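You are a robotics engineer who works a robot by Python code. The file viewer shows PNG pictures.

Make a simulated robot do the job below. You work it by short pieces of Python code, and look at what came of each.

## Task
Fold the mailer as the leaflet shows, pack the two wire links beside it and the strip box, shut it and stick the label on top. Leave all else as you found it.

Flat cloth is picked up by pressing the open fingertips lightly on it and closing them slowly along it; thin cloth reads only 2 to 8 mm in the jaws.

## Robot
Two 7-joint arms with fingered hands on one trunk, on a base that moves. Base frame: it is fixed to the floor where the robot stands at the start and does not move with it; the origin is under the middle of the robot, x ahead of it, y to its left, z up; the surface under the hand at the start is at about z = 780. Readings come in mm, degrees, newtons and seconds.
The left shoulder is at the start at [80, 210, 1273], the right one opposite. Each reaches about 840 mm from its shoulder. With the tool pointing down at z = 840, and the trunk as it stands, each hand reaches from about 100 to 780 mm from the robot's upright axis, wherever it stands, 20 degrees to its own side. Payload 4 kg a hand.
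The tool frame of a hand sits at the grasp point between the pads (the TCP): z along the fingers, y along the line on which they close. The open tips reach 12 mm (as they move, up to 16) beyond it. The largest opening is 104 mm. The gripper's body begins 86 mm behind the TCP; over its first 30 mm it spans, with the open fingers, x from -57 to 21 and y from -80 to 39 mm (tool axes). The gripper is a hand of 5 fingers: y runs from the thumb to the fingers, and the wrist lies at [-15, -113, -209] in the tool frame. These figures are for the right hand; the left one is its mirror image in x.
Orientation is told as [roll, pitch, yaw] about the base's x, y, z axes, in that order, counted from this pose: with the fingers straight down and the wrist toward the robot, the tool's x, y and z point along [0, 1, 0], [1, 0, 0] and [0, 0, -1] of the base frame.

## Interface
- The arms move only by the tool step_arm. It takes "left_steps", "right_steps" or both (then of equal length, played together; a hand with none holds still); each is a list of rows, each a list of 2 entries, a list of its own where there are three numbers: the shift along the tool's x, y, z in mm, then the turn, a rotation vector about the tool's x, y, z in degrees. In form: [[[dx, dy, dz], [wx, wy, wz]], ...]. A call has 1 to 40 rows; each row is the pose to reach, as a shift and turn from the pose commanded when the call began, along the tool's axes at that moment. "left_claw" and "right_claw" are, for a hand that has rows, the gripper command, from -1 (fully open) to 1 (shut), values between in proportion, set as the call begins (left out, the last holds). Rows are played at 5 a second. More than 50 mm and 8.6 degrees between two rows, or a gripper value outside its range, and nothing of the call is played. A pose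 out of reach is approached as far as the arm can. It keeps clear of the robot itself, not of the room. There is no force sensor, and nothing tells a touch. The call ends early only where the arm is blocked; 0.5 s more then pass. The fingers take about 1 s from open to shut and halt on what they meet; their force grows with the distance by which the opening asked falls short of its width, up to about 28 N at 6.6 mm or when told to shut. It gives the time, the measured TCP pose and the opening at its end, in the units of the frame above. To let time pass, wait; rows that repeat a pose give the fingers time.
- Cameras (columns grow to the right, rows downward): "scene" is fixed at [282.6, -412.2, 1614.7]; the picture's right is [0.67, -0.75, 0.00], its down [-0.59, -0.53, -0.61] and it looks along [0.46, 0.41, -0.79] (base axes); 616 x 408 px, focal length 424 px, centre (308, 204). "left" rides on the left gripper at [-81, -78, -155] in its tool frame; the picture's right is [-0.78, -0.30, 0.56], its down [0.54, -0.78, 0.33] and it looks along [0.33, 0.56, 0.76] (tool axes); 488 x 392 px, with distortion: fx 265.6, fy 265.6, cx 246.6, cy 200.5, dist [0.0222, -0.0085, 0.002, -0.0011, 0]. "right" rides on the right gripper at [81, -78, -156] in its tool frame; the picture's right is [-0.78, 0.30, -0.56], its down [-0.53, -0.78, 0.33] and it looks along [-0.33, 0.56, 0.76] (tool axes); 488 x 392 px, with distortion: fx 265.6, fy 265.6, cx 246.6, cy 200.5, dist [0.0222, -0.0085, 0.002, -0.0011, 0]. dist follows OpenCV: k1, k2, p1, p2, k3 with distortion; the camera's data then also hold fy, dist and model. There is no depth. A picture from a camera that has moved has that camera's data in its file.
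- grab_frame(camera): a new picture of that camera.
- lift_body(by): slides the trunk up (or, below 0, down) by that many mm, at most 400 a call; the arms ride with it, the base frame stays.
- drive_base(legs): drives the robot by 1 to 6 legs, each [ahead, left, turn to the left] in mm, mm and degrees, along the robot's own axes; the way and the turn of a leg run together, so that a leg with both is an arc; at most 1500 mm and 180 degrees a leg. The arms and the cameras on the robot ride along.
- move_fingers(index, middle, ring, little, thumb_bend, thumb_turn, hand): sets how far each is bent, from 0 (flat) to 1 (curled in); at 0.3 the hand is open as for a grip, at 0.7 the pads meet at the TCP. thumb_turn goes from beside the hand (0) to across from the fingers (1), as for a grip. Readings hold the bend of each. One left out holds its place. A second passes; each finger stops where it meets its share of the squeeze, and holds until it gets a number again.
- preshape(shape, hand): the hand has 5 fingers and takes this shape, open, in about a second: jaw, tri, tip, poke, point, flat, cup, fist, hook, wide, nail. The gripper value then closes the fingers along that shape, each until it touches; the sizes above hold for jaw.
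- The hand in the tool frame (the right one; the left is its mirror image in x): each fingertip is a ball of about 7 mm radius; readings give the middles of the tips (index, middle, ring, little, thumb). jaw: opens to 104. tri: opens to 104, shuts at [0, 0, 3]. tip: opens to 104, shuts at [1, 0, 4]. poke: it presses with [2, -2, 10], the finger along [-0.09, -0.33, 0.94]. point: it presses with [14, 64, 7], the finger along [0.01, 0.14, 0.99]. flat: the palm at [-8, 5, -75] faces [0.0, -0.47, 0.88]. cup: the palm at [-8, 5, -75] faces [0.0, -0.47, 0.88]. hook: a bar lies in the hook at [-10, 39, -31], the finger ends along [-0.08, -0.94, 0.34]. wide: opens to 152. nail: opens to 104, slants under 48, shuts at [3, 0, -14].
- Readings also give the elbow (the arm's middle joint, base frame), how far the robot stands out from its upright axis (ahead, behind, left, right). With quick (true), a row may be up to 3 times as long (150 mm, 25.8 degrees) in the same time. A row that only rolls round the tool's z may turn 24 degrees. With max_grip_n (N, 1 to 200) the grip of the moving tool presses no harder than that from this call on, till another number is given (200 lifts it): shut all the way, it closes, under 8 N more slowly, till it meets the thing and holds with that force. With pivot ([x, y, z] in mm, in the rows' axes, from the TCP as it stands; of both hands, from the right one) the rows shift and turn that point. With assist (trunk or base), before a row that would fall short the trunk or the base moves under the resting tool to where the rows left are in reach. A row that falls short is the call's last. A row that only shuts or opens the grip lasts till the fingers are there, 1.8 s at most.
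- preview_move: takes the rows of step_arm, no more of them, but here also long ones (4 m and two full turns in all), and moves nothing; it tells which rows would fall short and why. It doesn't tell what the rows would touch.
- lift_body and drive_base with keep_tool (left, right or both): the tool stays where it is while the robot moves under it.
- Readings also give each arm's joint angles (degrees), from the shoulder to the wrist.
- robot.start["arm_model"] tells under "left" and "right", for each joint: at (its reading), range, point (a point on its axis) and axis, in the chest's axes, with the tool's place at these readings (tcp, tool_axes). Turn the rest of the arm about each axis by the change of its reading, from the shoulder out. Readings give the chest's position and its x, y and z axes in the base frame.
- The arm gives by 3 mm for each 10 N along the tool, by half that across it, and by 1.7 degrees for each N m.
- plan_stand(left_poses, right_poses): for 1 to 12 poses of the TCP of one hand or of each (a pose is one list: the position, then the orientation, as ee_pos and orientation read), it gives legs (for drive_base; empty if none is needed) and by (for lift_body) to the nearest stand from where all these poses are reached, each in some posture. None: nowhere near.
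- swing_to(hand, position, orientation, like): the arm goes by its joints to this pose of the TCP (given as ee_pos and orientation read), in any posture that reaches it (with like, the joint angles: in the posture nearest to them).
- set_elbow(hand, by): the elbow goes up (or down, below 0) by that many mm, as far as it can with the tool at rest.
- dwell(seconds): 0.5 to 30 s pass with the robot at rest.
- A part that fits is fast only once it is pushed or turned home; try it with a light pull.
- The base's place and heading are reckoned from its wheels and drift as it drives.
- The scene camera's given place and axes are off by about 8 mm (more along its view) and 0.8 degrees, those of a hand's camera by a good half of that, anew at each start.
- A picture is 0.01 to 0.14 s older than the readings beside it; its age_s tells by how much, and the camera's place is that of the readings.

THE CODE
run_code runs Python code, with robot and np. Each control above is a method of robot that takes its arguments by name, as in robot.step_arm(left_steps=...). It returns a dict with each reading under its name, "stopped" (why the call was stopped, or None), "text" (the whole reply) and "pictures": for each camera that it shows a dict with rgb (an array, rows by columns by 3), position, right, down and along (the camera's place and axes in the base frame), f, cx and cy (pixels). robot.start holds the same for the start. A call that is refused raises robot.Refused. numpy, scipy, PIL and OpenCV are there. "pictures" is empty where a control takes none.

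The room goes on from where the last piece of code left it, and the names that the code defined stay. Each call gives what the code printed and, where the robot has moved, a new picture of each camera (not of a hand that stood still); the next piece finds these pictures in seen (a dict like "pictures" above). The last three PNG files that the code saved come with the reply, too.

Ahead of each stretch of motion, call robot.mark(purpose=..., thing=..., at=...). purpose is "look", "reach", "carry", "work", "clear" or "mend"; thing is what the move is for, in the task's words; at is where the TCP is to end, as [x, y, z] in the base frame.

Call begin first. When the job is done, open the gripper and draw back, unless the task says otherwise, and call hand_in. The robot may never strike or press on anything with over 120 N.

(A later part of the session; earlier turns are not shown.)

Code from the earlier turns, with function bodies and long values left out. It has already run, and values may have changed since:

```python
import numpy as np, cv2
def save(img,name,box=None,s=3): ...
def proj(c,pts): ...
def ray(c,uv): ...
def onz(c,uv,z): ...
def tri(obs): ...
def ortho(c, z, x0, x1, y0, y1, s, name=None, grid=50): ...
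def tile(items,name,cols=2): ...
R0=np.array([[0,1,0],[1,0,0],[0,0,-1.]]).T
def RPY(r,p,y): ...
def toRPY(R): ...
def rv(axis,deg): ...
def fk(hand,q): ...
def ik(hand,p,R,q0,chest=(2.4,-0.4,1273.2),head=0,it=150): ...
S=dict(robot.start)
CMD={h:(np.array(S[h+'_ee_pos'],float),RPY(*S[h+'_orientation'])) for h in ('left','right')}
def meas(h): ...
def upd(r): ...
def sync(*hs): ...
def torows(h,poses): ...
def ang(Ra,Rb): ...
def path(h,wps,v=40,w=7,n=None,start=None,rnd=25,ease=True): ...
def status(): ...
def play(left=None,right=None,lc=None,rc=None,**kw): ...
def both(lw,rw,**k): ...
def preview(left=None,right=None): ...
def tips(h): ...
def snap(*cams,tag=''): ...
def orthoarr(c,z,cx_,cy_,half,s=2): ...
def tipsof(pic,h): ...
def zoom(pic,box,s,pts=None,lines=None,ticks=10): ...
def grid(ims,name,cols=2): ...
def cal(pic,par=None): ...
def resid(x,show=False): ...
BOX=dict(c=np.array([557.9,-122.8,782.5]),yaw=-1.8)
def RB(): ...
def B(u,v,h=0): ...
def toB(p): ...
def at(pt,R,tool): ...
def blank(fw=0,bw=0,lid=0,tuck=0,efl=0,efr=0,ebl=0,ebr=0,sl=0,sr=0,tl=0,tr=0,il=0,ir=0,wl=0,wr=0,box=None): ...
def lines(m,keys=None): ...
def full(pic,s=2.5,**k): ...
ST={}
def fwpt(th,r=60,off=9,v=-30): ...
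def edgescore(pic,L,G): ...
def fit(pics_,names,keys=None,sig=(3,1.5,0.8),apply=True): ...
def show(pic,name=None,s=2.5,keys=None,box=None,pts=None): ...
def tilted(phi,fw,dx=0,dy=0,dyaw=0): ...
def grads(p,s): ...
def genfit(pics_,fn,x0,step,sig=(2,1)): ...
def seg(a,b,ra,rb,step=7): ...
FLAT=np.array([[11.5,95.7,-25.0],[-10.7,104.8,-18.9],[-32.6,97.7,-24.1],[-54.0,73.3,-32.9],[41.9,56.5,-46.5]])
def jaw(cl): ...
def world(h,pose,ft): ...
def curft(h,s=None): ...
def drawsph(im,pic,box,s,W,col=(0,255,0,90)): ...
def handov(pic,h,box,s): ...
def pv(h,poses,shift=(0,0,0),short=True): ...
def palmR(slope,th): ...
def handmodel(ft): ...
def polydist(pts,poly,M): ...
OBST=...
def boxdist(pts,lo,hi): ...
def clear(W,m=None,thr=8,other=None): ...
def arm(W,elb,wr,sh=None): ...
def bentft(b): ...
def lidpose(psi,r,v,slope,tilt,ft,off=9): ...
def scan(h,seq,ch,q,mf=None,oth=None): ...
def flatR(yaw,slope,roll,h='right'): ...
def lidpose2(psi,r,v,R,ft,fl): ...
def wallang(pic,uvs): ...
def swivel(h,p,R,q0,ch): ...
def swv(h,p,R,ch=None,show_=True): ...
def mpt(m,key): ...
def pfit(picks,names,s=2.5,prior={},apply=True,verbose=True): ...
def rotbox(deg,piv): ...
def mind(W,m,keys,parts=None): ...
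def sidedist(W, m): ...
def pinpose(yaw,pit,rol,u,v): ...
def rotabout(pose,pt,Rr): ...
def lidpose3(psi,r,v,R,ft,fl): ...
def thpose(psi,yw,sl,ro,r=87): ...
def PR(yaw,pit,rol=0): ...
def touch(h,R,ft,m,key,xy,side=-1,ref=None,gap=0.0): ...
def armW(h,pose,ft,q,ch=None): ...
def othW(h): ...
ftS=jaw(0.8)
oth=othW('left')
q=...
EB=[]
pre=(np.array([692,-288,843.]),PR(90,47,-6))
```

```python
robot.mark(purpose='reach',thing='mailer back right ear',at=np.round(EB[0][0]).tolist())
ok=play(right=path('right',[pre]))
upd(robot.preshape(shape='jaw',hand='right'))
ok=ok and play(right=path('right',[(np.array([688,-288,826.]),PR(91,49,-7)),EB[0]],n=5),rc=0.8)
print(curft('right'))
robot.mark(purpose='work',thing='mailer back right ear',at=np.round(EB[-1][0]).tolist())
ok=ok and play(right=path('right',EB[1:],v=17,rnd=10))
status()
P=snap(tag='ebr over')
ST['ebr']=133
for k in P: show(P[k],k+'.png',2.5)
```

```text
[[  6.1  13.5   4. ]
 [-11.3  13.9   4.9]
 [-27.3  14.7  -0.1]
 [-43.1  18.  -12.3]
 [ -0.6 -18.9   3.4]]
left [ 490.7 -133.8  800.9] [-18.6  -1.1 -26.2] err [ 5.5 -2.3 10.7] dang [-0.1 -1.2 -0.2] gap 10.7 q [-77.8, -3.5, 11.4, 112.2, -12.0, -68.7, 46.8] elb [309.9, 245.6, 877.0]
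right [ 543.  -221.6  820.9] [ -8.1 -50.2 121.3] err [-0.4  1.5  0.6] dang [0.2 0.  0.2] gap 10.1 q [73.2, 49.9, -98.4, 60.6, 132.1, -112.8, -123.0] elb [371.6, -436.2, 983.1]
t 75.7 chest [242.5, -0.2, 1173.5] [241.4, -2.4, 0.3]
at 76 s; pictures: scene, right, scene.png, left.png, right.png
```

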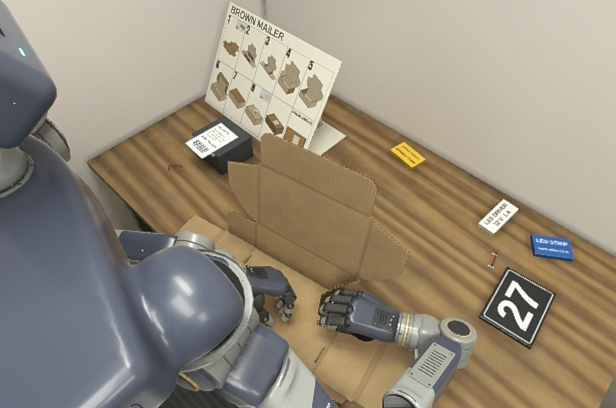

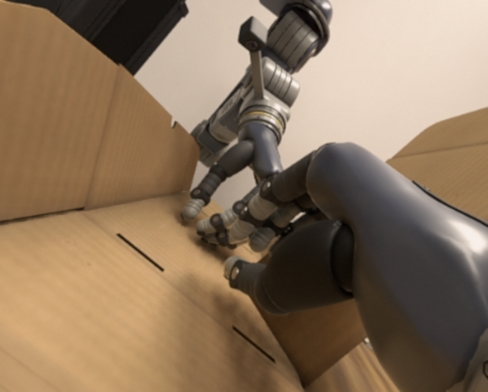

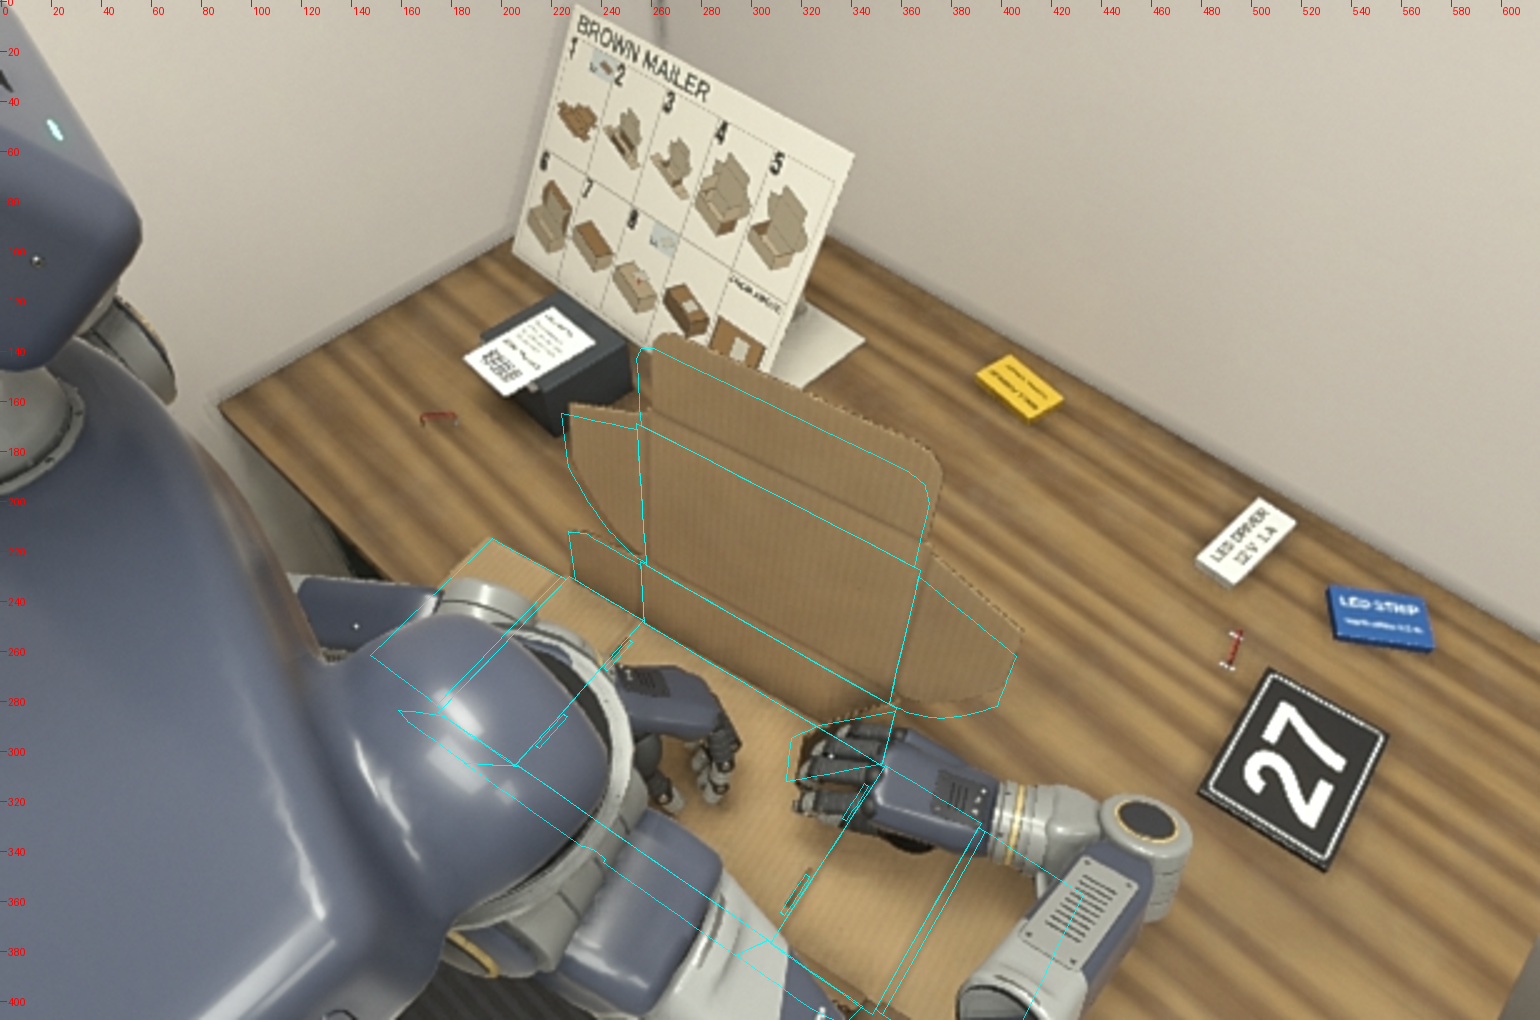

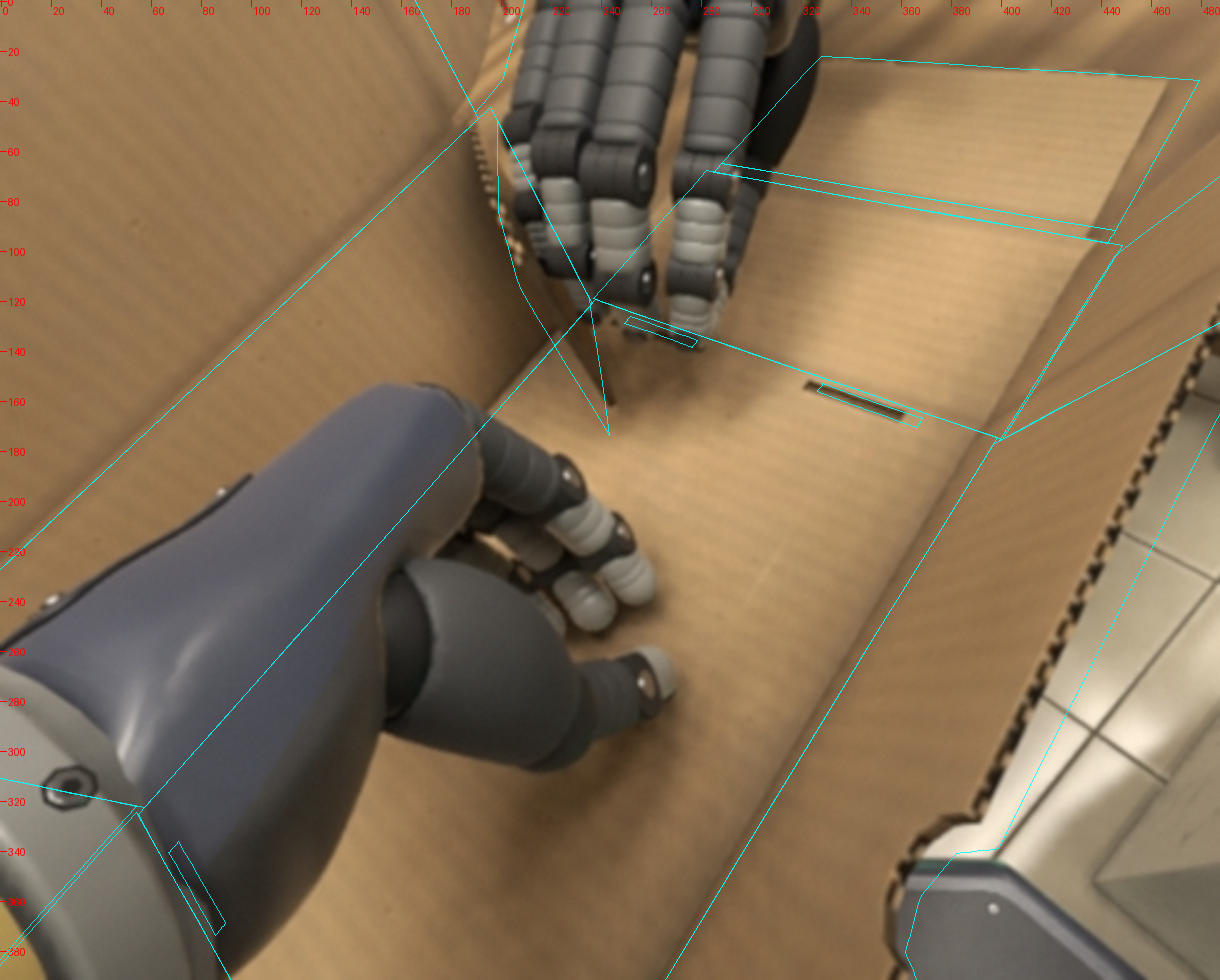

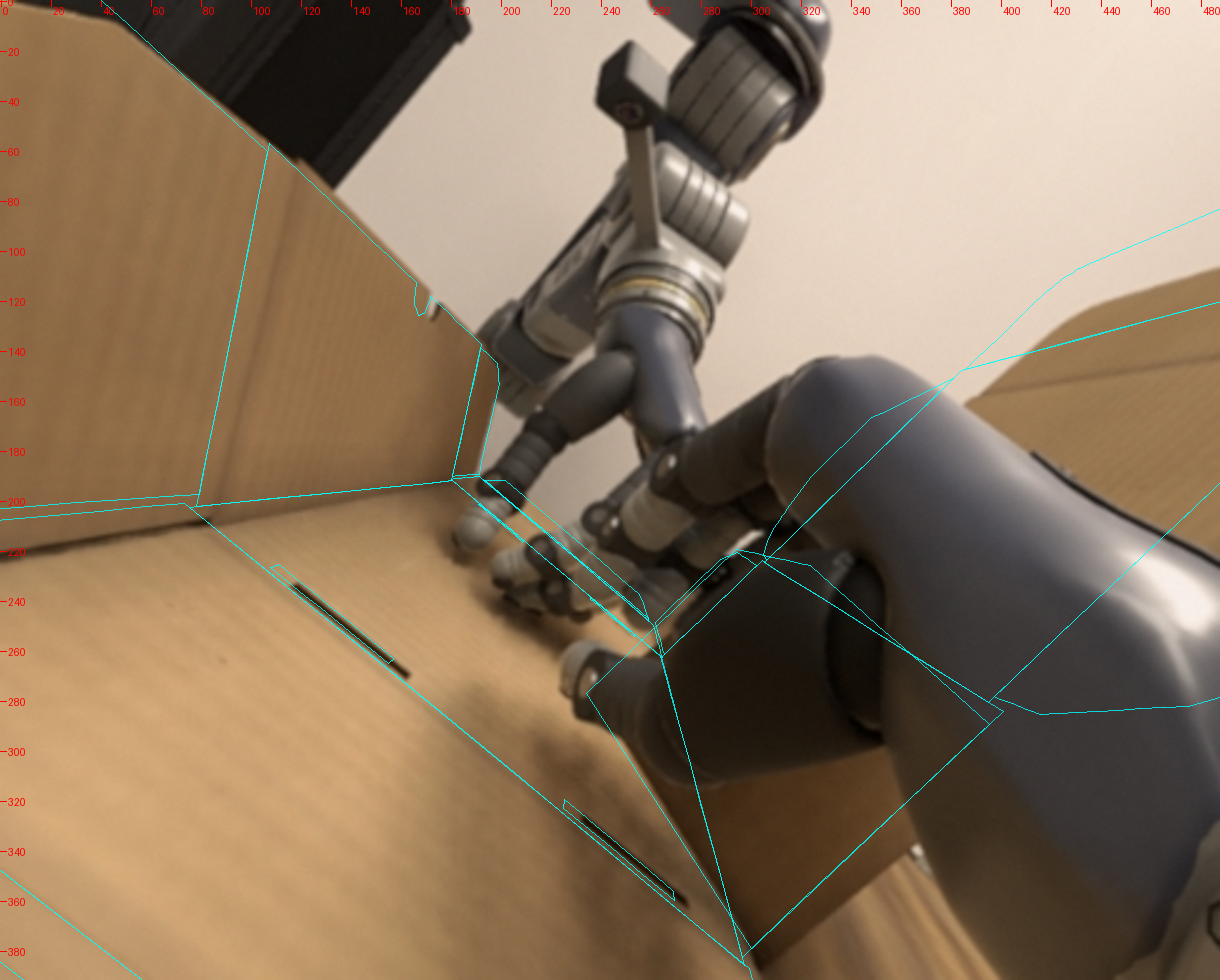

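```python
pfit([(P['left'],{'slot-1-1':(856,400),('ir',1):(1168,82),('fw',2):(980,820),('ebr',1):(613,403)}),
      (P['right'],{'slot-11':(634,858),'slot-1-1':(350,631),('fw',1):(300,160),('base',3):(760,968)}),
      (P['scene'],{('wr',5):(1022,628),('wl',5):(570,403),('lid',1):(927,541),('ir',2):(1082,890)})],['x','y','yaw','fw','bw','ebr','lid'],prior={'lid':3})
print(curft('left'),tips('left'))
```

```text
c [ 520.4  -113.15  782.5 ] yaw 9.4 tilt [0 0] {'fw': 63.6, 'bw': 75.8, 'lid': 7.4, 'wr': 1.0, 'ebr': 125.1}
rms 1.35 [('right', ('fw', 1), [-3.4, -1.0]), ('scene', ('ir', 2), [0.8, -3.7])]
[[  6.1  14.    4. ]
 [-10.3  13.4   4.1]
 [-27.5  13.6  -0.3]
 [-42.8  15.9 -11.9]
 [ -0.5 -13.7   3. ]] [[ 500.18 -146.33  799.32]
 [ 506.58 -132.19  793.99]
 [ 514.6  -116.4   792.68]
 [ 524.59 -101.04  798.83]
 [ 478.25 -128.21  797.63]]
at 76 s; pictures: none, as the robot has not moved
```

```python
r=robot.preview_move(left_steps=[[[0,0,0],[0,0,0]]])
print(r['text'][:1500]); print([k for k in r.keys()])
r=robot.preview_move(left_steps=[[[0,0,900],[0,0,0]]])
print(r['text'][:1500])
```

```text
every row is in reach
left fingertips at the last pose, as now bent (base frame): [[497.0, -144.0, 788.0], [504.0, -129.0, 782.0], [511.0, -114.0, 781.0], [521.0, -98.0, 787.0], [474.0, -126.0, 787.0]]
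['stopped', 'text', 'every row is in reach', 'left fingertips at the last pose, as now bent (base frame)', 'pictures']
left hand would fall short: row 1 (row 1: joint 4 at its end (1 is at the shoulder); short by 566.0 mm and 0.0 degrees; no clear posture reaches the last pose from here; with assist the robot looks for a place from which the rows are in reach)
left fingertips at the last pose, as now bent (base frame): [[369.0, -407.0, -63.0], [376.0, -393.0, -69.0], [383.0, -377.0, -71.0], [393.0, -362.0, -64.0], [346.0, -389.0, -64.0]]
at 76 s; pictures: scene
```

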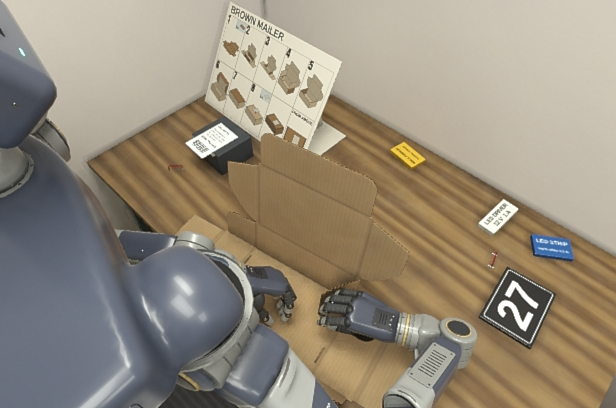

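```python
ST.update(bw=83,lid=0,ebr=78,fw=63)
OBST['label']=((610,245,850),(795,375,866))
OBST['link2']=((570,315,780),(620,365,803))
m=blank(**ST)
ch2=np.array(S['chest position'])+[0,0,110]
yb=BOX['yaw']
off=(np.array([562,-298,828.]),PR(100,35,-4))
q=S['right_joint angles']
for dz in (0,40,80,110):
    W,q,e,el,wr=armW('right',(off[0]+[0,0,dz],off[1]),ftS,q,np.array(S['chest position'])+[0,0,dz]);print(np.round(q),np.round(el),np.round(wr),clear(W,m,thr=25))
ftP=jaw(0)
pinR=(B(8,-30,13),PR(90+yb,0,0))
WR,q,e,el,wr=armW('right',pinR,ftP,q,ch2);print('pinR',np.round(pinR[0]),np.round(q),np.round(el),np.round(wr),clear(WR,blank(**{**ST,'fw':137}),thr=25))
print(swv('right',*pinR,ch=ch2))
q=S['left_joint angles']
for yw,pit,rol in ((-72,35,-25),(-72,35,25),(-60,35,0)):
  print(yw,pit,rol)
  for a in (63,90,115,137):
    m=blank(**{**ST,'fw':a})
    pose,part,loc=touch('left',PR(yw,pit,rol),ftS,m,'fw',(-62,45),ref=ftS[2])
    W,q,e,el,wr=armW('left',pose,ftS,q,ch2)
    m2={k:v for k,v in m.items() if k!='fw'}
    print(a,np.round(pose[0]),part,np.round(loc),np.round(q),round(e,1),np.round(el),np.round(wr),clear(W,m2,thr=14,other=WR))
```

```text
[  88.   47.  -82.   68.  114. -111. -110.] [ 312. -427.  967.] [ 599. -508.  935.] index-ebr 23, middle-ebr 13, ring-ebr 22, fore-CABINET 11
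[  88.   47.  -82.   68.  114. -111. -110.] [ 312. -427. 1007.] [ 599. -508.  975.] index-ebr 25, fore-CABINET 31
[  88.   47.  -82.   68.  114. -111. -110.] [ 312. -427. 1047.] [ 599. -508. 1015.] 
[  88.   47.  -82.   68.  114. -111. -110.] [ 312. -427. 1077.] [ 599. -508. 1045.] 
pinR [ 533. -141.  796.] [  97.  -23.  -64.   95.    7. -110. -129.] [ 319.  -81. 1012.] [ 567. -251. 1005.] index-base 1, index-fw 13, index-TABLE 4, middle-base 0, middle-TABLE 4, ring-base 4, ring-TABLE 8, little-base 20, little-TABLE 23, thumb-base 1, thumb-fw 15, thumb-TABLE 4, palm-fw 20
D=375 -30:[313, -89, 1008] q6=113 | 0:[270, -201, 988] q6=104 | 20:[268, -282, 997] q6=93 | 40:[286, -357, 1024] q6=80 | 60:[323, -416, 1066] q6=66 | 80:[375, -453, 1117] q6=50 | 100:[435, -463, 1171] q6=35
-72 35 -25
63 [305. -89. 805.] palm [-94.  80. -16.] [-92. -33.   5.  88. -16.  21.  37.] 0.0 [ 322.  390. 1042.] [341. 131. 890.] palm-efl 3, wrist-efl -3
90 [363. -80. 846.] little [-88.  51. -10.] [-94. -36.  17.  97. -45.  22.  71.] 0.0 [ 324.  405. 1054.] [398. 140. 931.] wrist-efl 9
115 [404. -73. 850.] little [-82.  50.  -9.] [-94. -35.  27.  95. -55.  29.  83.] 0.0 [ 323.  399. 1049.] [440. 147. 935.] 
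137 [432. -68. 839.] little [-79.  50.  -8.] [-94. -33.  33.  91. -58.  35.  86.] 0.0 [ 321.  387. 1040.] [468. 152. 924.] 
-72 35 25
63 [354. -94. 810.] little [-88.  55.  -9.] [-12. -48. -33.  86. -19.  29. -32.] 0.0 [  91.  270. 1097.] [219.  78. 905.] 
90 [388. -89. 828.] little [-77.  55.  -8.] [-15. -47. -30.  92. -22.  23. -25.] 0.1 [  98.  279. 1091.] [254.  83. 923.] 
115 [422. -83. 825.] ring [-62.  45.  -8.] [-17. -43. -27.  93. -28.  20. -16.] 0.1 [ 114.  280. 1075.] [287.  89. 921.] 
137 [440. -80. 817.] thumb [-25.  55. -10.] [-18. -39. -25.  91. -29.  20. -12.] 0.0 [ 127.  281. 1063.] [306.  92. 912.] 
-60 35 0
63 [338. -97. 813.] little [-93.  58.  -7.] [-24. -45. -29.  92. -23.  19.  -2.] 0.0 [ 116.  310. 1085.] [245.  95. 919.] 
90 [378. -90. 837.] little [-88.  57.  -9.] [-31. -42. -24.  99. -25.  11.   6.] 0.2 [ 138.  329. 1074.] [284. 101. 943.] 
115 [412. -85. 837.] little [-77.  56.  -8.] [-39. -38. -17. 100. -25.   8.  12.] 0.1 [ 168.  341. 1058.] [319. 107. 944.] 
137 [438. -81. 823.] ring [-62.  45.  -8.] [-46. -34. -11.  97. -24.   9.  16.] 0.0 [ 193.  344. 1045.] [345. 111. 930.]
at 76 s; pictures: none, as the robot has not moved
```

```python
off=(np.array([574,-297,832.]),PR(116,45,-8))
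W,q,e,el,wr=armW('right',off,ftS,S['right_joint angles']);print(np.round(q),np.round(el),np.round(wr),clear(W,blank(**ST),thr=25))
robot.mark(purpose='clear',thing='mailer back right ear',at=np.round(off[0]+[0,0,110]).tolist())
wp=[(EB[-3][0],PR(119,50,-8)),(EB[-4][0]+[0,-2,2],PR(118,49,-8)),off]
ok=play(right=path('right',wp,v=20,rnd=10))
status()
if ok:
    upd(robot.lift_body(by=110))
    for h in CMD: CMD[h]=(CMD[h][0]+[0,0,110],CMD[h][1])
status()
def cmdtips(h):
    t=robot.preview_move(**{h+'_steps':[[[0,0,0],[0,0,0]]]})
    return np.array(t[h+' fingertips at the last pose, as now bent (base frame)'])
def cmderr(h):
    p,R=CMD[h]; return (cmdtips(h)-(p+np.array(S[h+'_fingertips'])@R.T)).mean(0)
print(cmderr('left'),cmderr('right'))
P=snap(tag='ebr set')
for k in P: show(P[k],k+'.png',2.5)
```

```text
[  69.   64. -109.   49.  146. -113. -133.] [ 402. -469. 1048.] [ 661. -508.  900.] middle-ebr 22
left [ 490.6 -133.5  800.7] [-18.7  -1.1 -26. ] err [ 5.4 -2.  10.5] dang [-0.2 -1.1  0. ] gap 10.6 q [-77.8, -3.6, 11.4, 112.3, -12.0, -68.7, 46.9] elb [310.7, 248.9, 875.6]
right [ 572.3 -298.4  832.7] [ -8.  -45.2 116. ] err [-1.7 -1.4  0.7] dang [0.2 0.1 0. ] gap 10.1 q [71.0, 59.7, -100.1, 50.1, 138.0, -115.4, -129.3] elb [391.4, -462.4, 1025.8]
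t 77.1 chest [244.2, -1.7, 1173.5] [241.4, -2.4, 0.3]
left [ 487.5 -132.1  899. ] [-19.1   0.1 -26. ] err [ 2.3 -0.6 -1.2] dang [-0.   0.1  0. ] gap 10.7 q [-78.1, -4.4, 11.7, 111.4, -11.1, -67.9, 47.4] elb [309.8, 249.5, 982.6]
right [ 574.8 -297.2  939.7] [ -7.9 -45.3 116. ] err [ 0.8 -0.2 -2.3] dang [0.2 0.2 0.1] gap 10.1 q [71.0, 59.9, -100.3, 50.2, 138.3, -115.3, -129.3] elb [390.5, -464.4, 1134.9]
t 78.9 chest [245.4, -1.2, 1282.1] [241.4, -2.4, 0.3]
[ 2.04 -0.29 -0.17] [-1.06 -1.26 -0.09]
at 79 s; pictures: scene, right, left, scene.png, left.png, right.png
```

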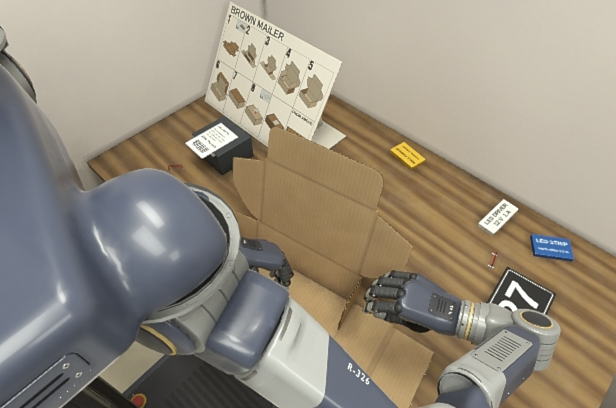

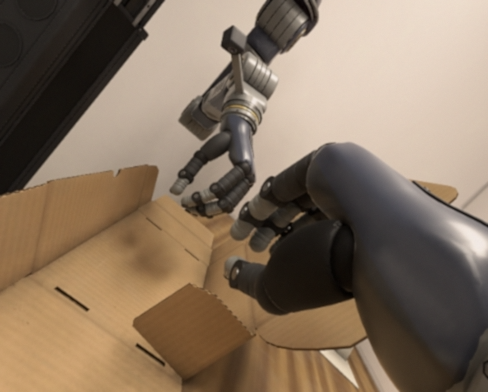

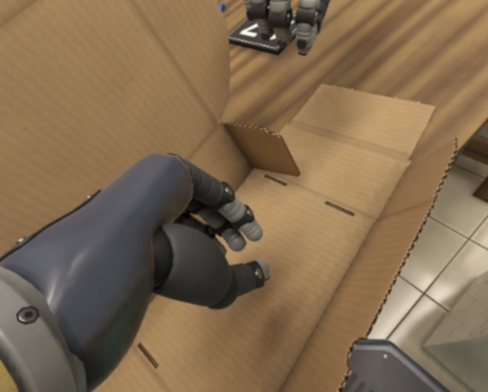

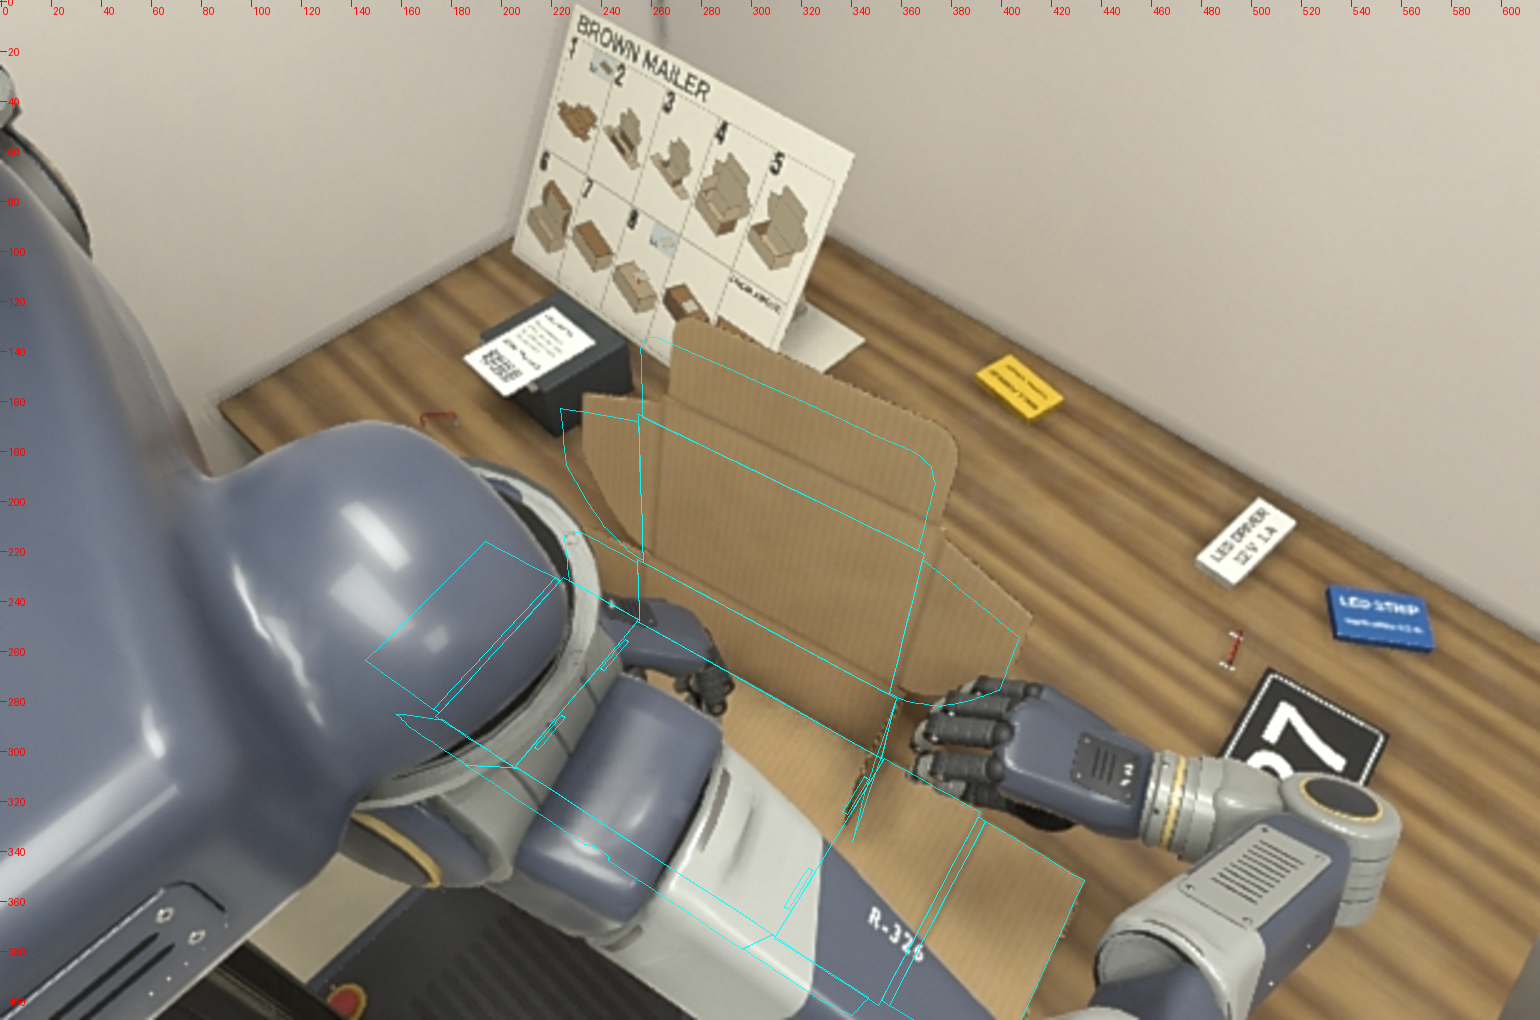

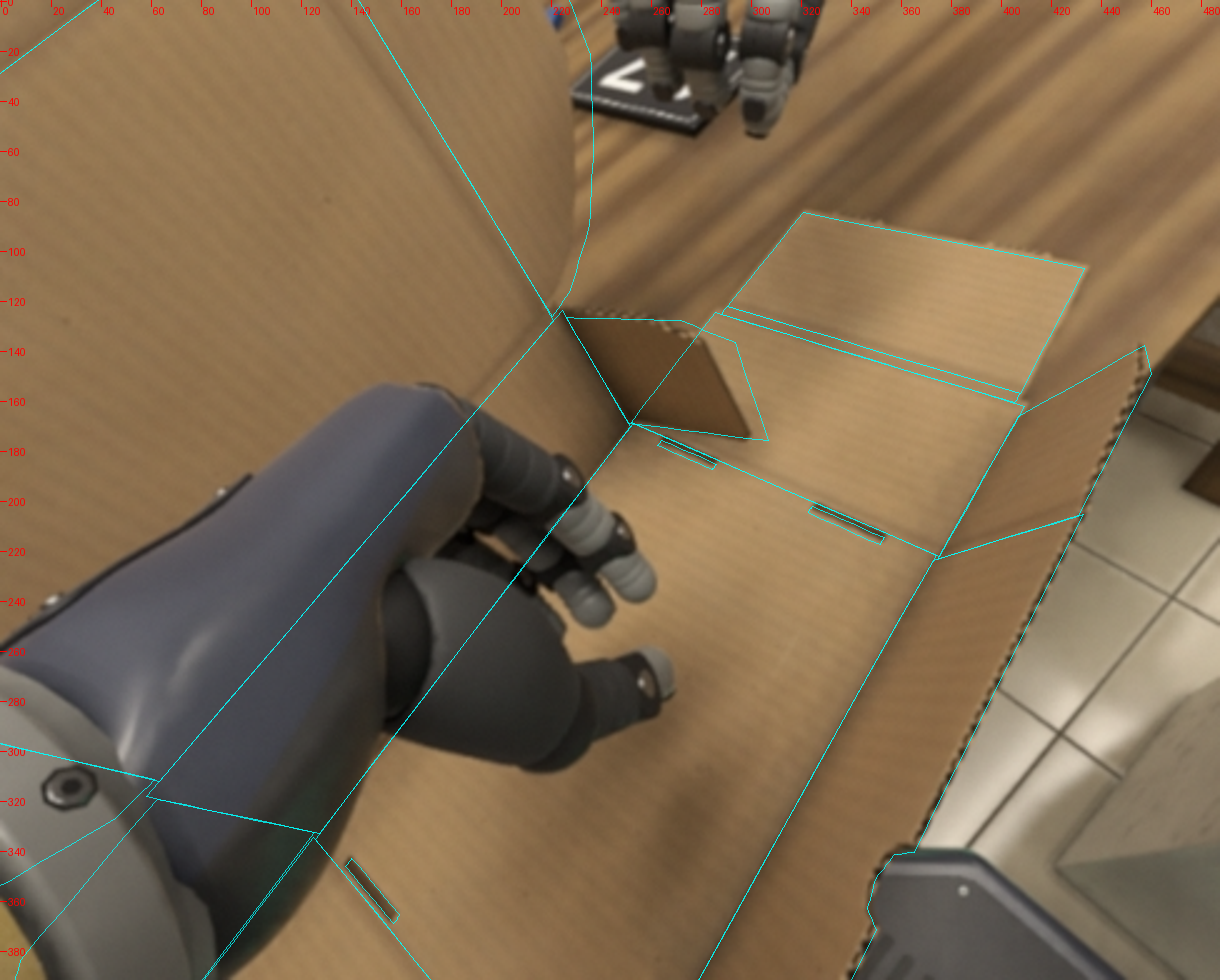

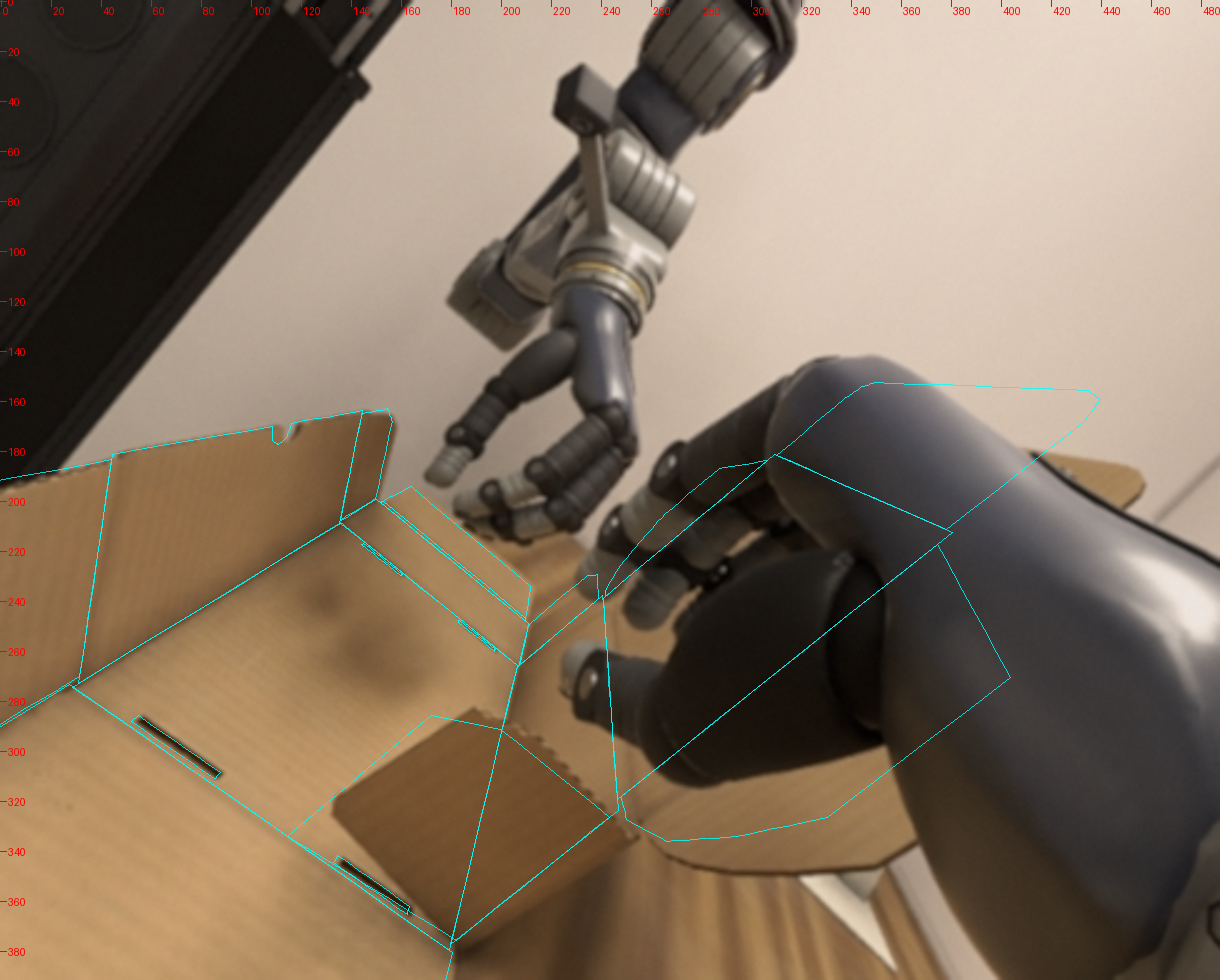

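```python
pfit([(P['left'],{'slot-1-1':(846,524),'slot-11':(688,452),'slot1-1' if False else 'slot11':(372,888),('ir',1):(1087,266),('ir',2):(806,212),('fw',2):(915,850),('base',0):(937,557)}),
      (P['right'],{'slot-11':(373,885),'slot-1-1':(177,745),('fw',1):(113,455),('base',0):(75,686),('bw',1):(640,835)}),
      (P['scene'],{('wr',5):(1031,616),('wl',5):(584,395),('lid',1):(945,528),('ir',2):(1085,880)})],['x','y','yaw','fw','bw','lid'],prior={'lid':3})
cl,cr=cal(P['left']),cal(P['right'])
def tri2(*obs): return tri([(cal(p),np.array(uv,float)/2.5-.5) for p,uv in obs])
for a,b in (((750,435),(333,808)),((700,335),(475,710))):
    x=tri2((P['left'],a),(P['right'],b));x=x[0] if isinstance(x,tuple) else x
    m=blank(**ST);print(np.round(toB(x),1),np.round((np.linalg.inv(m['_bw'])@np.r_[x,1])[:3],1))
full(P['right']).save('right.png')
```

```text
c [ 520.69 -113.5   782.5 ] yaw 9.2 tilt [0 0] {'fw': 63.1, 'bw': 74.3, 'lid': 3.0, 'wr': 1.0, 'ebr': 78.0}
rms 0.62 []
[  10.5 -137.2   25.5] [   4.2 -137.2   79.7]
[  25.1 -137.5   89.1] [  69.3 -137.5   82.8]
at 79 s; pictures: right.png
```

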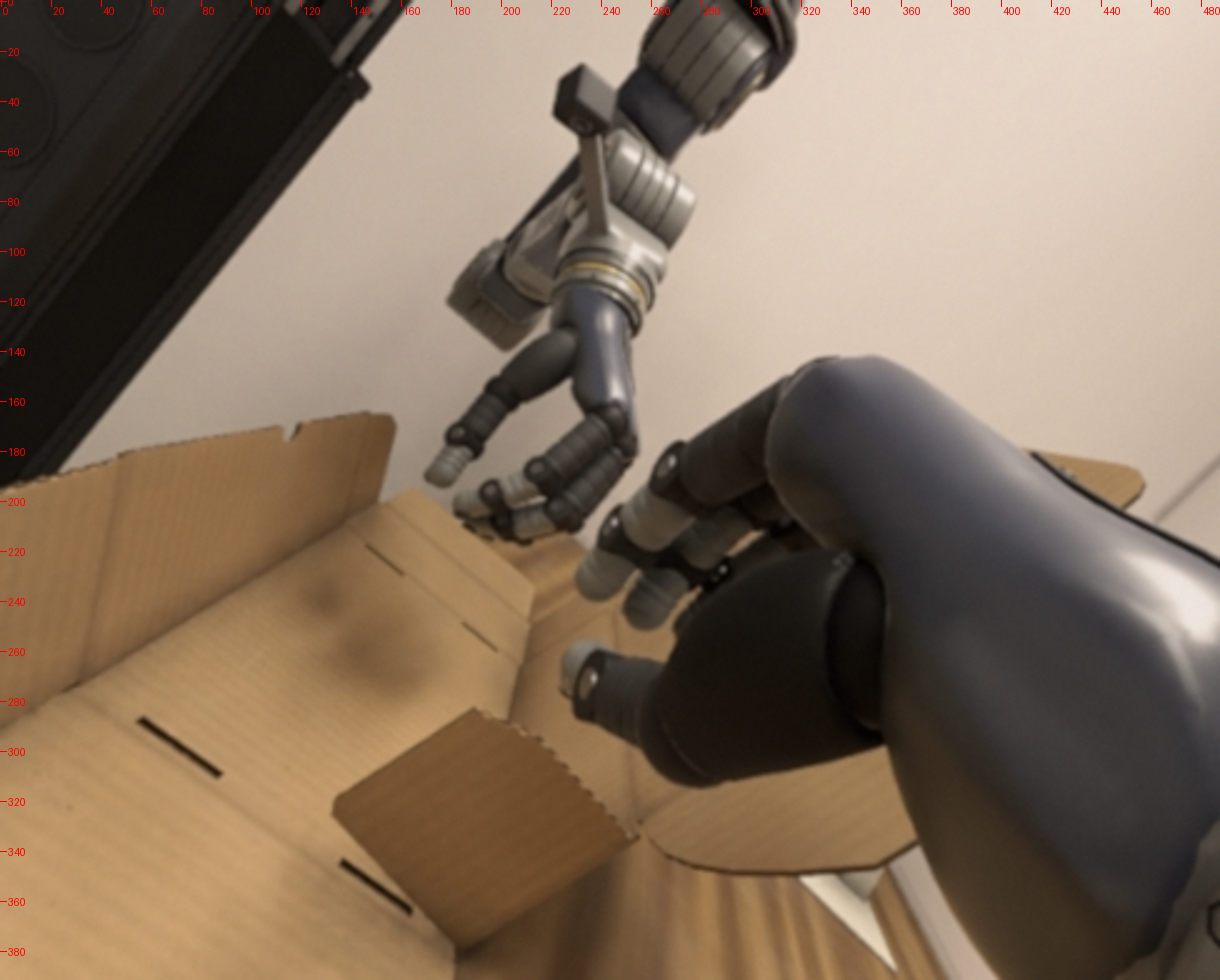

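```python
ST.update(ebr=83,bw=75,lid=2,fw=63)
yb=BOX['yaw']
ftP=jaw(0)
pinL=(B(18,32,13),PR(-90+yb,0,0))
WL,q,e,el,wr=armW('left',pinL,ftP,S['left_joint angles']);print('pinL',np.round(pinL[0]),np.round(q),np.round(el),np.round(wr),clear(WL,blank(**{**ST,'fw':137}),thr=25))
print(swv('left',*pinL))
for yw,pit,rol in ((85,14,0),(80,20,-12),(70,14,-8)):
  print(yw,pit,rol); q=S['right_joint angles']
  for a in (63,90,115,137):
    m=blank(**{**ST,'fw':a})
    pose,part,loc=touch('right',PR(yw,pit,rol),ftS,m,'fw',(-60,-55),ref=ftS[2])
    W,q,e,el,wr=armW('right',pose,ftS,q)
    m2={k:v for k,v in m.items() if k!='fw'}
    print(a,np.round(pose[0]),part,np.round(loc),np.round(q),round(e,1),np.round(el),np.round(wr),clear(W,m2,thr=25,other=WL))
    if a==63: print('   ',swv('right',*pose))
```

```text
pinL [533. -79. 796.] [-77.  -2.  35.  92.  27. -63. -46.] [305. 233. 983.] [ 530.   35. 1005.] index-base 1, index-fw 23, index-TABLE 4, middle-base 0, middle-TABLE 4, ring-base 4, ring-TABLE 8, little-base 20, little-bw 24, little-TABLE 23, thumb-base 1, thumb-fw 24, thumb-TABLE 4
D=388 -30:[244, 126, 1004] q6=74 | 0:[301, 228, 983] q6=66 | 20:[359, 282, 993] q6=59 | 40:[425, 316, 1020] q6=51 | 60:[492, 327, 1063] q6=42 | 80:[550, 314, 1116] q6=33 | 100:[594, 277, 1171] q6=26
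85 14 0
63 [ 350. -203.  812.] little [-89. -52. -10.] [ 105.   71. -145.  104.  117.  -46. -117.] 83.4 [ 239. -487. 1202.] [ 440. -371. 1010.] cam-CABINET -13
    D=333 -30:[425, -76, 1034] q6=132 | 0:[297, -70, 1018] q6=133 | 20:[215, -98, 1025] q6=125 | 40:[148, -150, 1046] q6=113 | 60:[104, -218, 1077] q6=98 | 80:[88, -294, 1115] q6=82 | 100:[102, -370, 1156] q6=65
90 [ 391. -196.  839.] little [-87. -56.  -9.] [ 105.   73. -145.  109.  117.  -43. -112.] 42.8 [ 239. -490. 1212.] [ 438. -360. 1028.] cam-CABINET 31
115 [ 427. -190.  840.] little [-77. -60.  -8.] [ 105.   71. -145.  108.  116.  -42. -109.] 12.1 [ 240. -486. 1199.] [ 441. -353. 1020.] 
137 [ 454. -186.  827.] little [-79. -60.  -8.] [ 104.   66. -143.  104.  114.  -43. -107.] 0.2 [ 246. -479. 1174.] [ 454. -347. 1002.] 
80 20 -12
63 [ 360. -197.  811.] little [-89. -58.  -9.] [ 105.   72. -145.  102.  135.  -43. -139.] 126.1 [ 239. -488. 1205.] [ 439. -384. 1006.] wrist-CABINET -0, cam-CABINET 1
    D=353 -30:[459, -118, 1031] q6=135 | 0:[342, -72, 1016] q6=137 | 20:[258, -74, 1023] q6=129 | 40:[180, -101, 1042] q6=116 | 60:[118, -151, 1070] q6=102 | 80:[80, -217, 1106] q6=86 | 100:[69, -292, 1144] q6=69
90 [ 398. -190.  833.] little [-82. -61.  -9.] [ 105.   73. -145.  106.  135.  -39. -135.] 90.9 [ 239. -490. 1212.] [ 438. -372. 1020.] wrist-CABINET 44, cam-CABINET 8
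115 [ 432. -185.  832.] little [-78. -63.  -8.] [ 105.   70. -145.  105.  135.  -37. -133.] 64.2 [ 240. -486. 1198.] [ 441. -365. 1010.] cam-CABINET 33
137 [ 454. -181.  820.] ring [-60. -55.  -8.] [ 105.   66. -145.  101.  133.  -36. -132.] 47.7 [ 241. -480. 1178.] [ 445. -360.  992.] thumb-base 21, thumb-TABLE 24
70 14 -8
63 [ 354. -194.  811.] little [-93. -55.  -8.] [ 105.   75. -145.  111.  122.  -30. -117.] 143.6 [ 238. -491. 1220.] [ 436. -357. 1038.] wrist-CABINET -2, cam-CABINET 31
    D=325 -30:[481, -118, 1044] q6=129 | 0:[368, -53, 1030] q6=132 | 20:[281, -43, 1036] q6=125 | 40:[197, -60, 1055] q6=113 | 60:[125, -104, 1082] q6=99 | 80:[76, -168, 1117] q6=83 | 100:[54, -245, 1153] q6=66
90 [ 395. -187.  836.] little [-89. -59.  -9.] [ 105.   76. -145.  115.  119.  -26. -110.] 103.0 [ 238. -492. 1224.] [ 434. -345. 1050.] wrist-CABINET 45, cam-CABINET 42
115 [ 430. -181.  835.] little [-78. -63.  -9.] [ 105.   72. -145.  113.  117.  -25. -106.] 74.9 [ 239. -488. 1207.] [ 438. -338. 1039.] 
137 [ 453. -177.  823.] ring [-60. -55.  -8.] [ 105.   68. -145.  109.  115.  -25. -105.] 59.2 [ 241. -482. 1186.] [ 444. -334. 1020.] thumb-base 25
at 79 s; pictures: none, as the robot has not moved
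```

```python
pinR=(B(14,-28,13),PR(90+yb,0,0))
WR,q,e,el,wr=armW('right',pinR,ftP,S['right_joint angles']);print('pinR',np.round(pinR[0]),np.round(q),np.round(el),np.round(wr),clear(WR,blank(**{**ST,'fw':137}),thr=25))
q=S['left_joint angles']
def show_(lab,pose,part,loc,m,key,ft=ftS,thr=14):
    global q
    W,q,e,el,wr=armW('left',pose,ft,q)
    m2={k:v for k,v in m.items() if k!=key}
    print(lab,np.round(pose[0]),part,np.round(loc),np.round(q),round(e,1),np.round(el),np.round(wr),clear(W,m2,thr=thr,other=WR))
FW=[]
for a in (55,63,76,90,103,115,126,137):
    m=blank(**{**ST,'fw':a})
    pose,part,loc=touch('left',PR(-62,35,8),ftS,m,'fw',(-62,42),ref=ftS[2])
    FW.append(pose);show_('fw%d'%a,pose,part,loc,m,'fw')
EF=[]
for a,r,yw,hh in ((-12,60,-55,44),(0,60,-57,44),(22,60,-62,43),(45,60,-70,42),(68,60,-80,40),(90,58,-90,38),(110,56,-102,35),(128,55,-112,32)):
    m=blank(**{**ST,'fw':87,'efl':a})
    pose,part,loc=touch('left',PR(yw,48,0),ftS,m,'efl',(-hh,r),ref=ftS[1])
    EF.append(pose);show_('efl%d'%a,pose,part,loc,m,'efl')
EL=[]
for a,r,yw,hh,pit,bw in ((-14,68,-84,40,28,75),(0,68,-84,40,28,75),(22,66,-84,40,30,84),(45,64,-80,40,34,87),(68,62,-74,38,40,88),(90,60,-66,36,45,88),(110,58,-57,33,48,88),(128,57,-50,30,48,88)):
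    m=blank(**{**ST,'fw':87,'efl':85,'ebl':a,'bw':bw})
    pose,part,loc=touch('left',PR(yw,pit,0),ftS,m,'ebl',(hh,r),ref=ftS[0])
    EL.append(pose);show_('ebl%d'%a,pose,part,loc,m,'ebl')
```

```text
pinR [ 539. -139.  796.] [  91.  -19.  -64.   95.   14. -108. -122.] [ 307. -106. 1001.] [ 572. -249. 1005.] index-base 1, index-fw 19, index-TABLE 4, middle-base 0, middle-TABLE 4, ring-base 4, ring-TABLE 8, little-base 20, little-TABLE 23, thumb-base 1, thumb-fw 20, thumb-TABLE 4, palm-fw 25
fw55 [ 335. -102.  800.] little [-93.  54.  -8.] [-81. -24. -25.  86. -98. -50. 101.] 0.1 [ 308.  347. 1015.] [222.  80. 907.] 
fw63 [ 345. -100.  812.] little [-90.  54.  -9.] [-81. -26. -23.  90. -97. -47.  99.] 0.0 [ 306.  355. 1019.] [232.  81. 919.] 
fw76 [363. -97. 826.] little [-87.  54.  -9.] [-81. -28. -19.  94. -96. -43.  97.] 0.0 [ 303.  365. 1025.] [250.  84. 932.] 
fw90 [383. -94. 834.] little [-75.  53.  -9.] [-81. -29. -15.  97. -96. -39.  95.] 0.0 [ 300.  373. 1030.] [270.  88. 940.] 
fw103 [400. -91. 836.] little [-77.  53.  -8.] [-81. -30. -11.  98. -95. -35.  96.] 0.0 [ 299.  377. 1033.] [288.  90. 942.] 
fw115 [416. -88. 833.] little [-78.  53.  -8.] [-81. -31.  -8.  98. -96. -32.  97.] 0.0 [ 297.  378. 1034.] [304.  93. 940.] 
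fw126 [430. -86. 827.] little [-78.  53.  -9.] [-81. -31.  -5.  97. -98. -29. 100.] 0.0 [ 297.  378. 1034.] [317.  95. 934.] 
fw137 [440. -84. 820.] ring [-62.  42.  -8.] [ -82.  -30.   -2.   96. -100.  -28.  103.] 0.0 [ 297.  376. 1033.] [328.  97. 927.] 
efl-12 [340.  43. 817.] little [-70.  82.  -9.] [ -90.  -44.  -21.   83. -126.  -70.  138.] 0.2 [ 328.  432. 1080.] [220. 241. 873.] 
efl0 [355.  56. 818.] little [-63.  85.  -9.] [ -92.  -47.  -17.   84. -129.  -68.  142.] 0.1 [ 336.  442. 1092.] [241. 258. 874.] 
efl22 [388.  67. 819.] little [-55.  89.  -7.] [ -97.  -51.   -8.   85. -134.  -63.  151.] 0.2 [ 354.  454. 1110.] [292. 278. 875.] 
efl45 [420.  64. 820.] ring [-75.  77. -10.] [-104.  -54.    3.   85. -141.  -58.  163.] 0.3 [ 382.  457. 1122.] [355. 286. 875.] 
efl68 [445.  49. 819.] ring [-73.  78. -10.] [-105.  -54.   11.   85. -152.  -52.  170.] 22.9 [ 383.  456. 1121.] [398. 279. 879.] 
efl90 [458.  30. 817.] middle [-79.  59. -10.] [-105.  -53.   16.   85. -158.  -48.  170.] 57.3 [ 380.  454. 1117.] [417. 268. 884.] thumb-sl 13
efl110 [462.  12. 814.] middle [-76.  57. -10.] [-105.  -53.   19.   86. -162.  -44.  170.] 98.5 [ 379.  453. 1115.] [430. 262. 888.] thumb-base 12, thumb-sl 10, thumb-TABLE 13
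efl128 [461.  -4. 811.] index [-33.  38.  -8.] [-105.  -53.   20.   87. -162.  -42.  170.] 136.4 [ 379.  453. 1115.] [435. 258. 893.] thumb-base 7, thumb-sl 9, thumb-TABLE 10
ebl-14 [628. 107. 809.] index [86. 69. -9.] [-105.  -64.   33.   91. -143.  -21.  170.] 104.9 [ 382.  481. 1166.] [505. 309. 952.] thumb-TABLE 11, wrist-LABEL 9
ebl0 [611. 112. 813.] index [ 81.  67. -10.] [-105.  -64.   31.   93. -143.  -23.  170.] 91.3 [ 382.  481. 1166.] [496. 304. 951.] wrist-LABEL 11
ebl22 [574. 105. 821.] index [ 77.  64. -10.] [-105.  -64.   27.   94. -145.  -27.  170.] 73.7 [ 383.  481. 1167.] [476. 296. 948.] 
ebl45 [547.  88. 821.] index [ 78.  65. -10.] [-105.  -64.   24.   94. -145.  -31.  170.] 59.0 [ 384.  480. 1167.] [462. 298. 941.] 
ebl68 [531.  62. 818.] index [ 76.  66. -10.] [-105.  -57.   22.   90. -144.  -37.  170.] 36.9 [ 381.  466. 1136.] [447. 276. 912.] 
ebl90 [527.  39. 815.] middle [ 77.  45. -10.] [-105.  -51.   21.   85. -143.  -43.  170.] 13.4 [ 377.  447. 1106.] [435. 251. 886.] thumb-sl 11
ebl110 [530.  19. 811.] middle [ 74.  43. -10.] [-101.  -43.   19.   82. -140.  -45.  166.] 0.2 [ 355.  427. 1077.] [417. 222. 867.] index-efl 14, thumb-base 8, thumb-sl 7, thumb-TABLE 10
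ebl128 [536.   6. 808.] middle [ 71.  42. -10.] [ -91.  -38.   16.   82. -139.  -42.  160.] 0.3 [ 318.  409. 1057.] [399. 193. 863.] index-efl 9, little-bw 11, thumb-base 4, thumb-efl 10, thumb-sl 6, thumb-TABLE 7, palm-efl 6
at 79 s; pictures: none, as the robot has not moved
```

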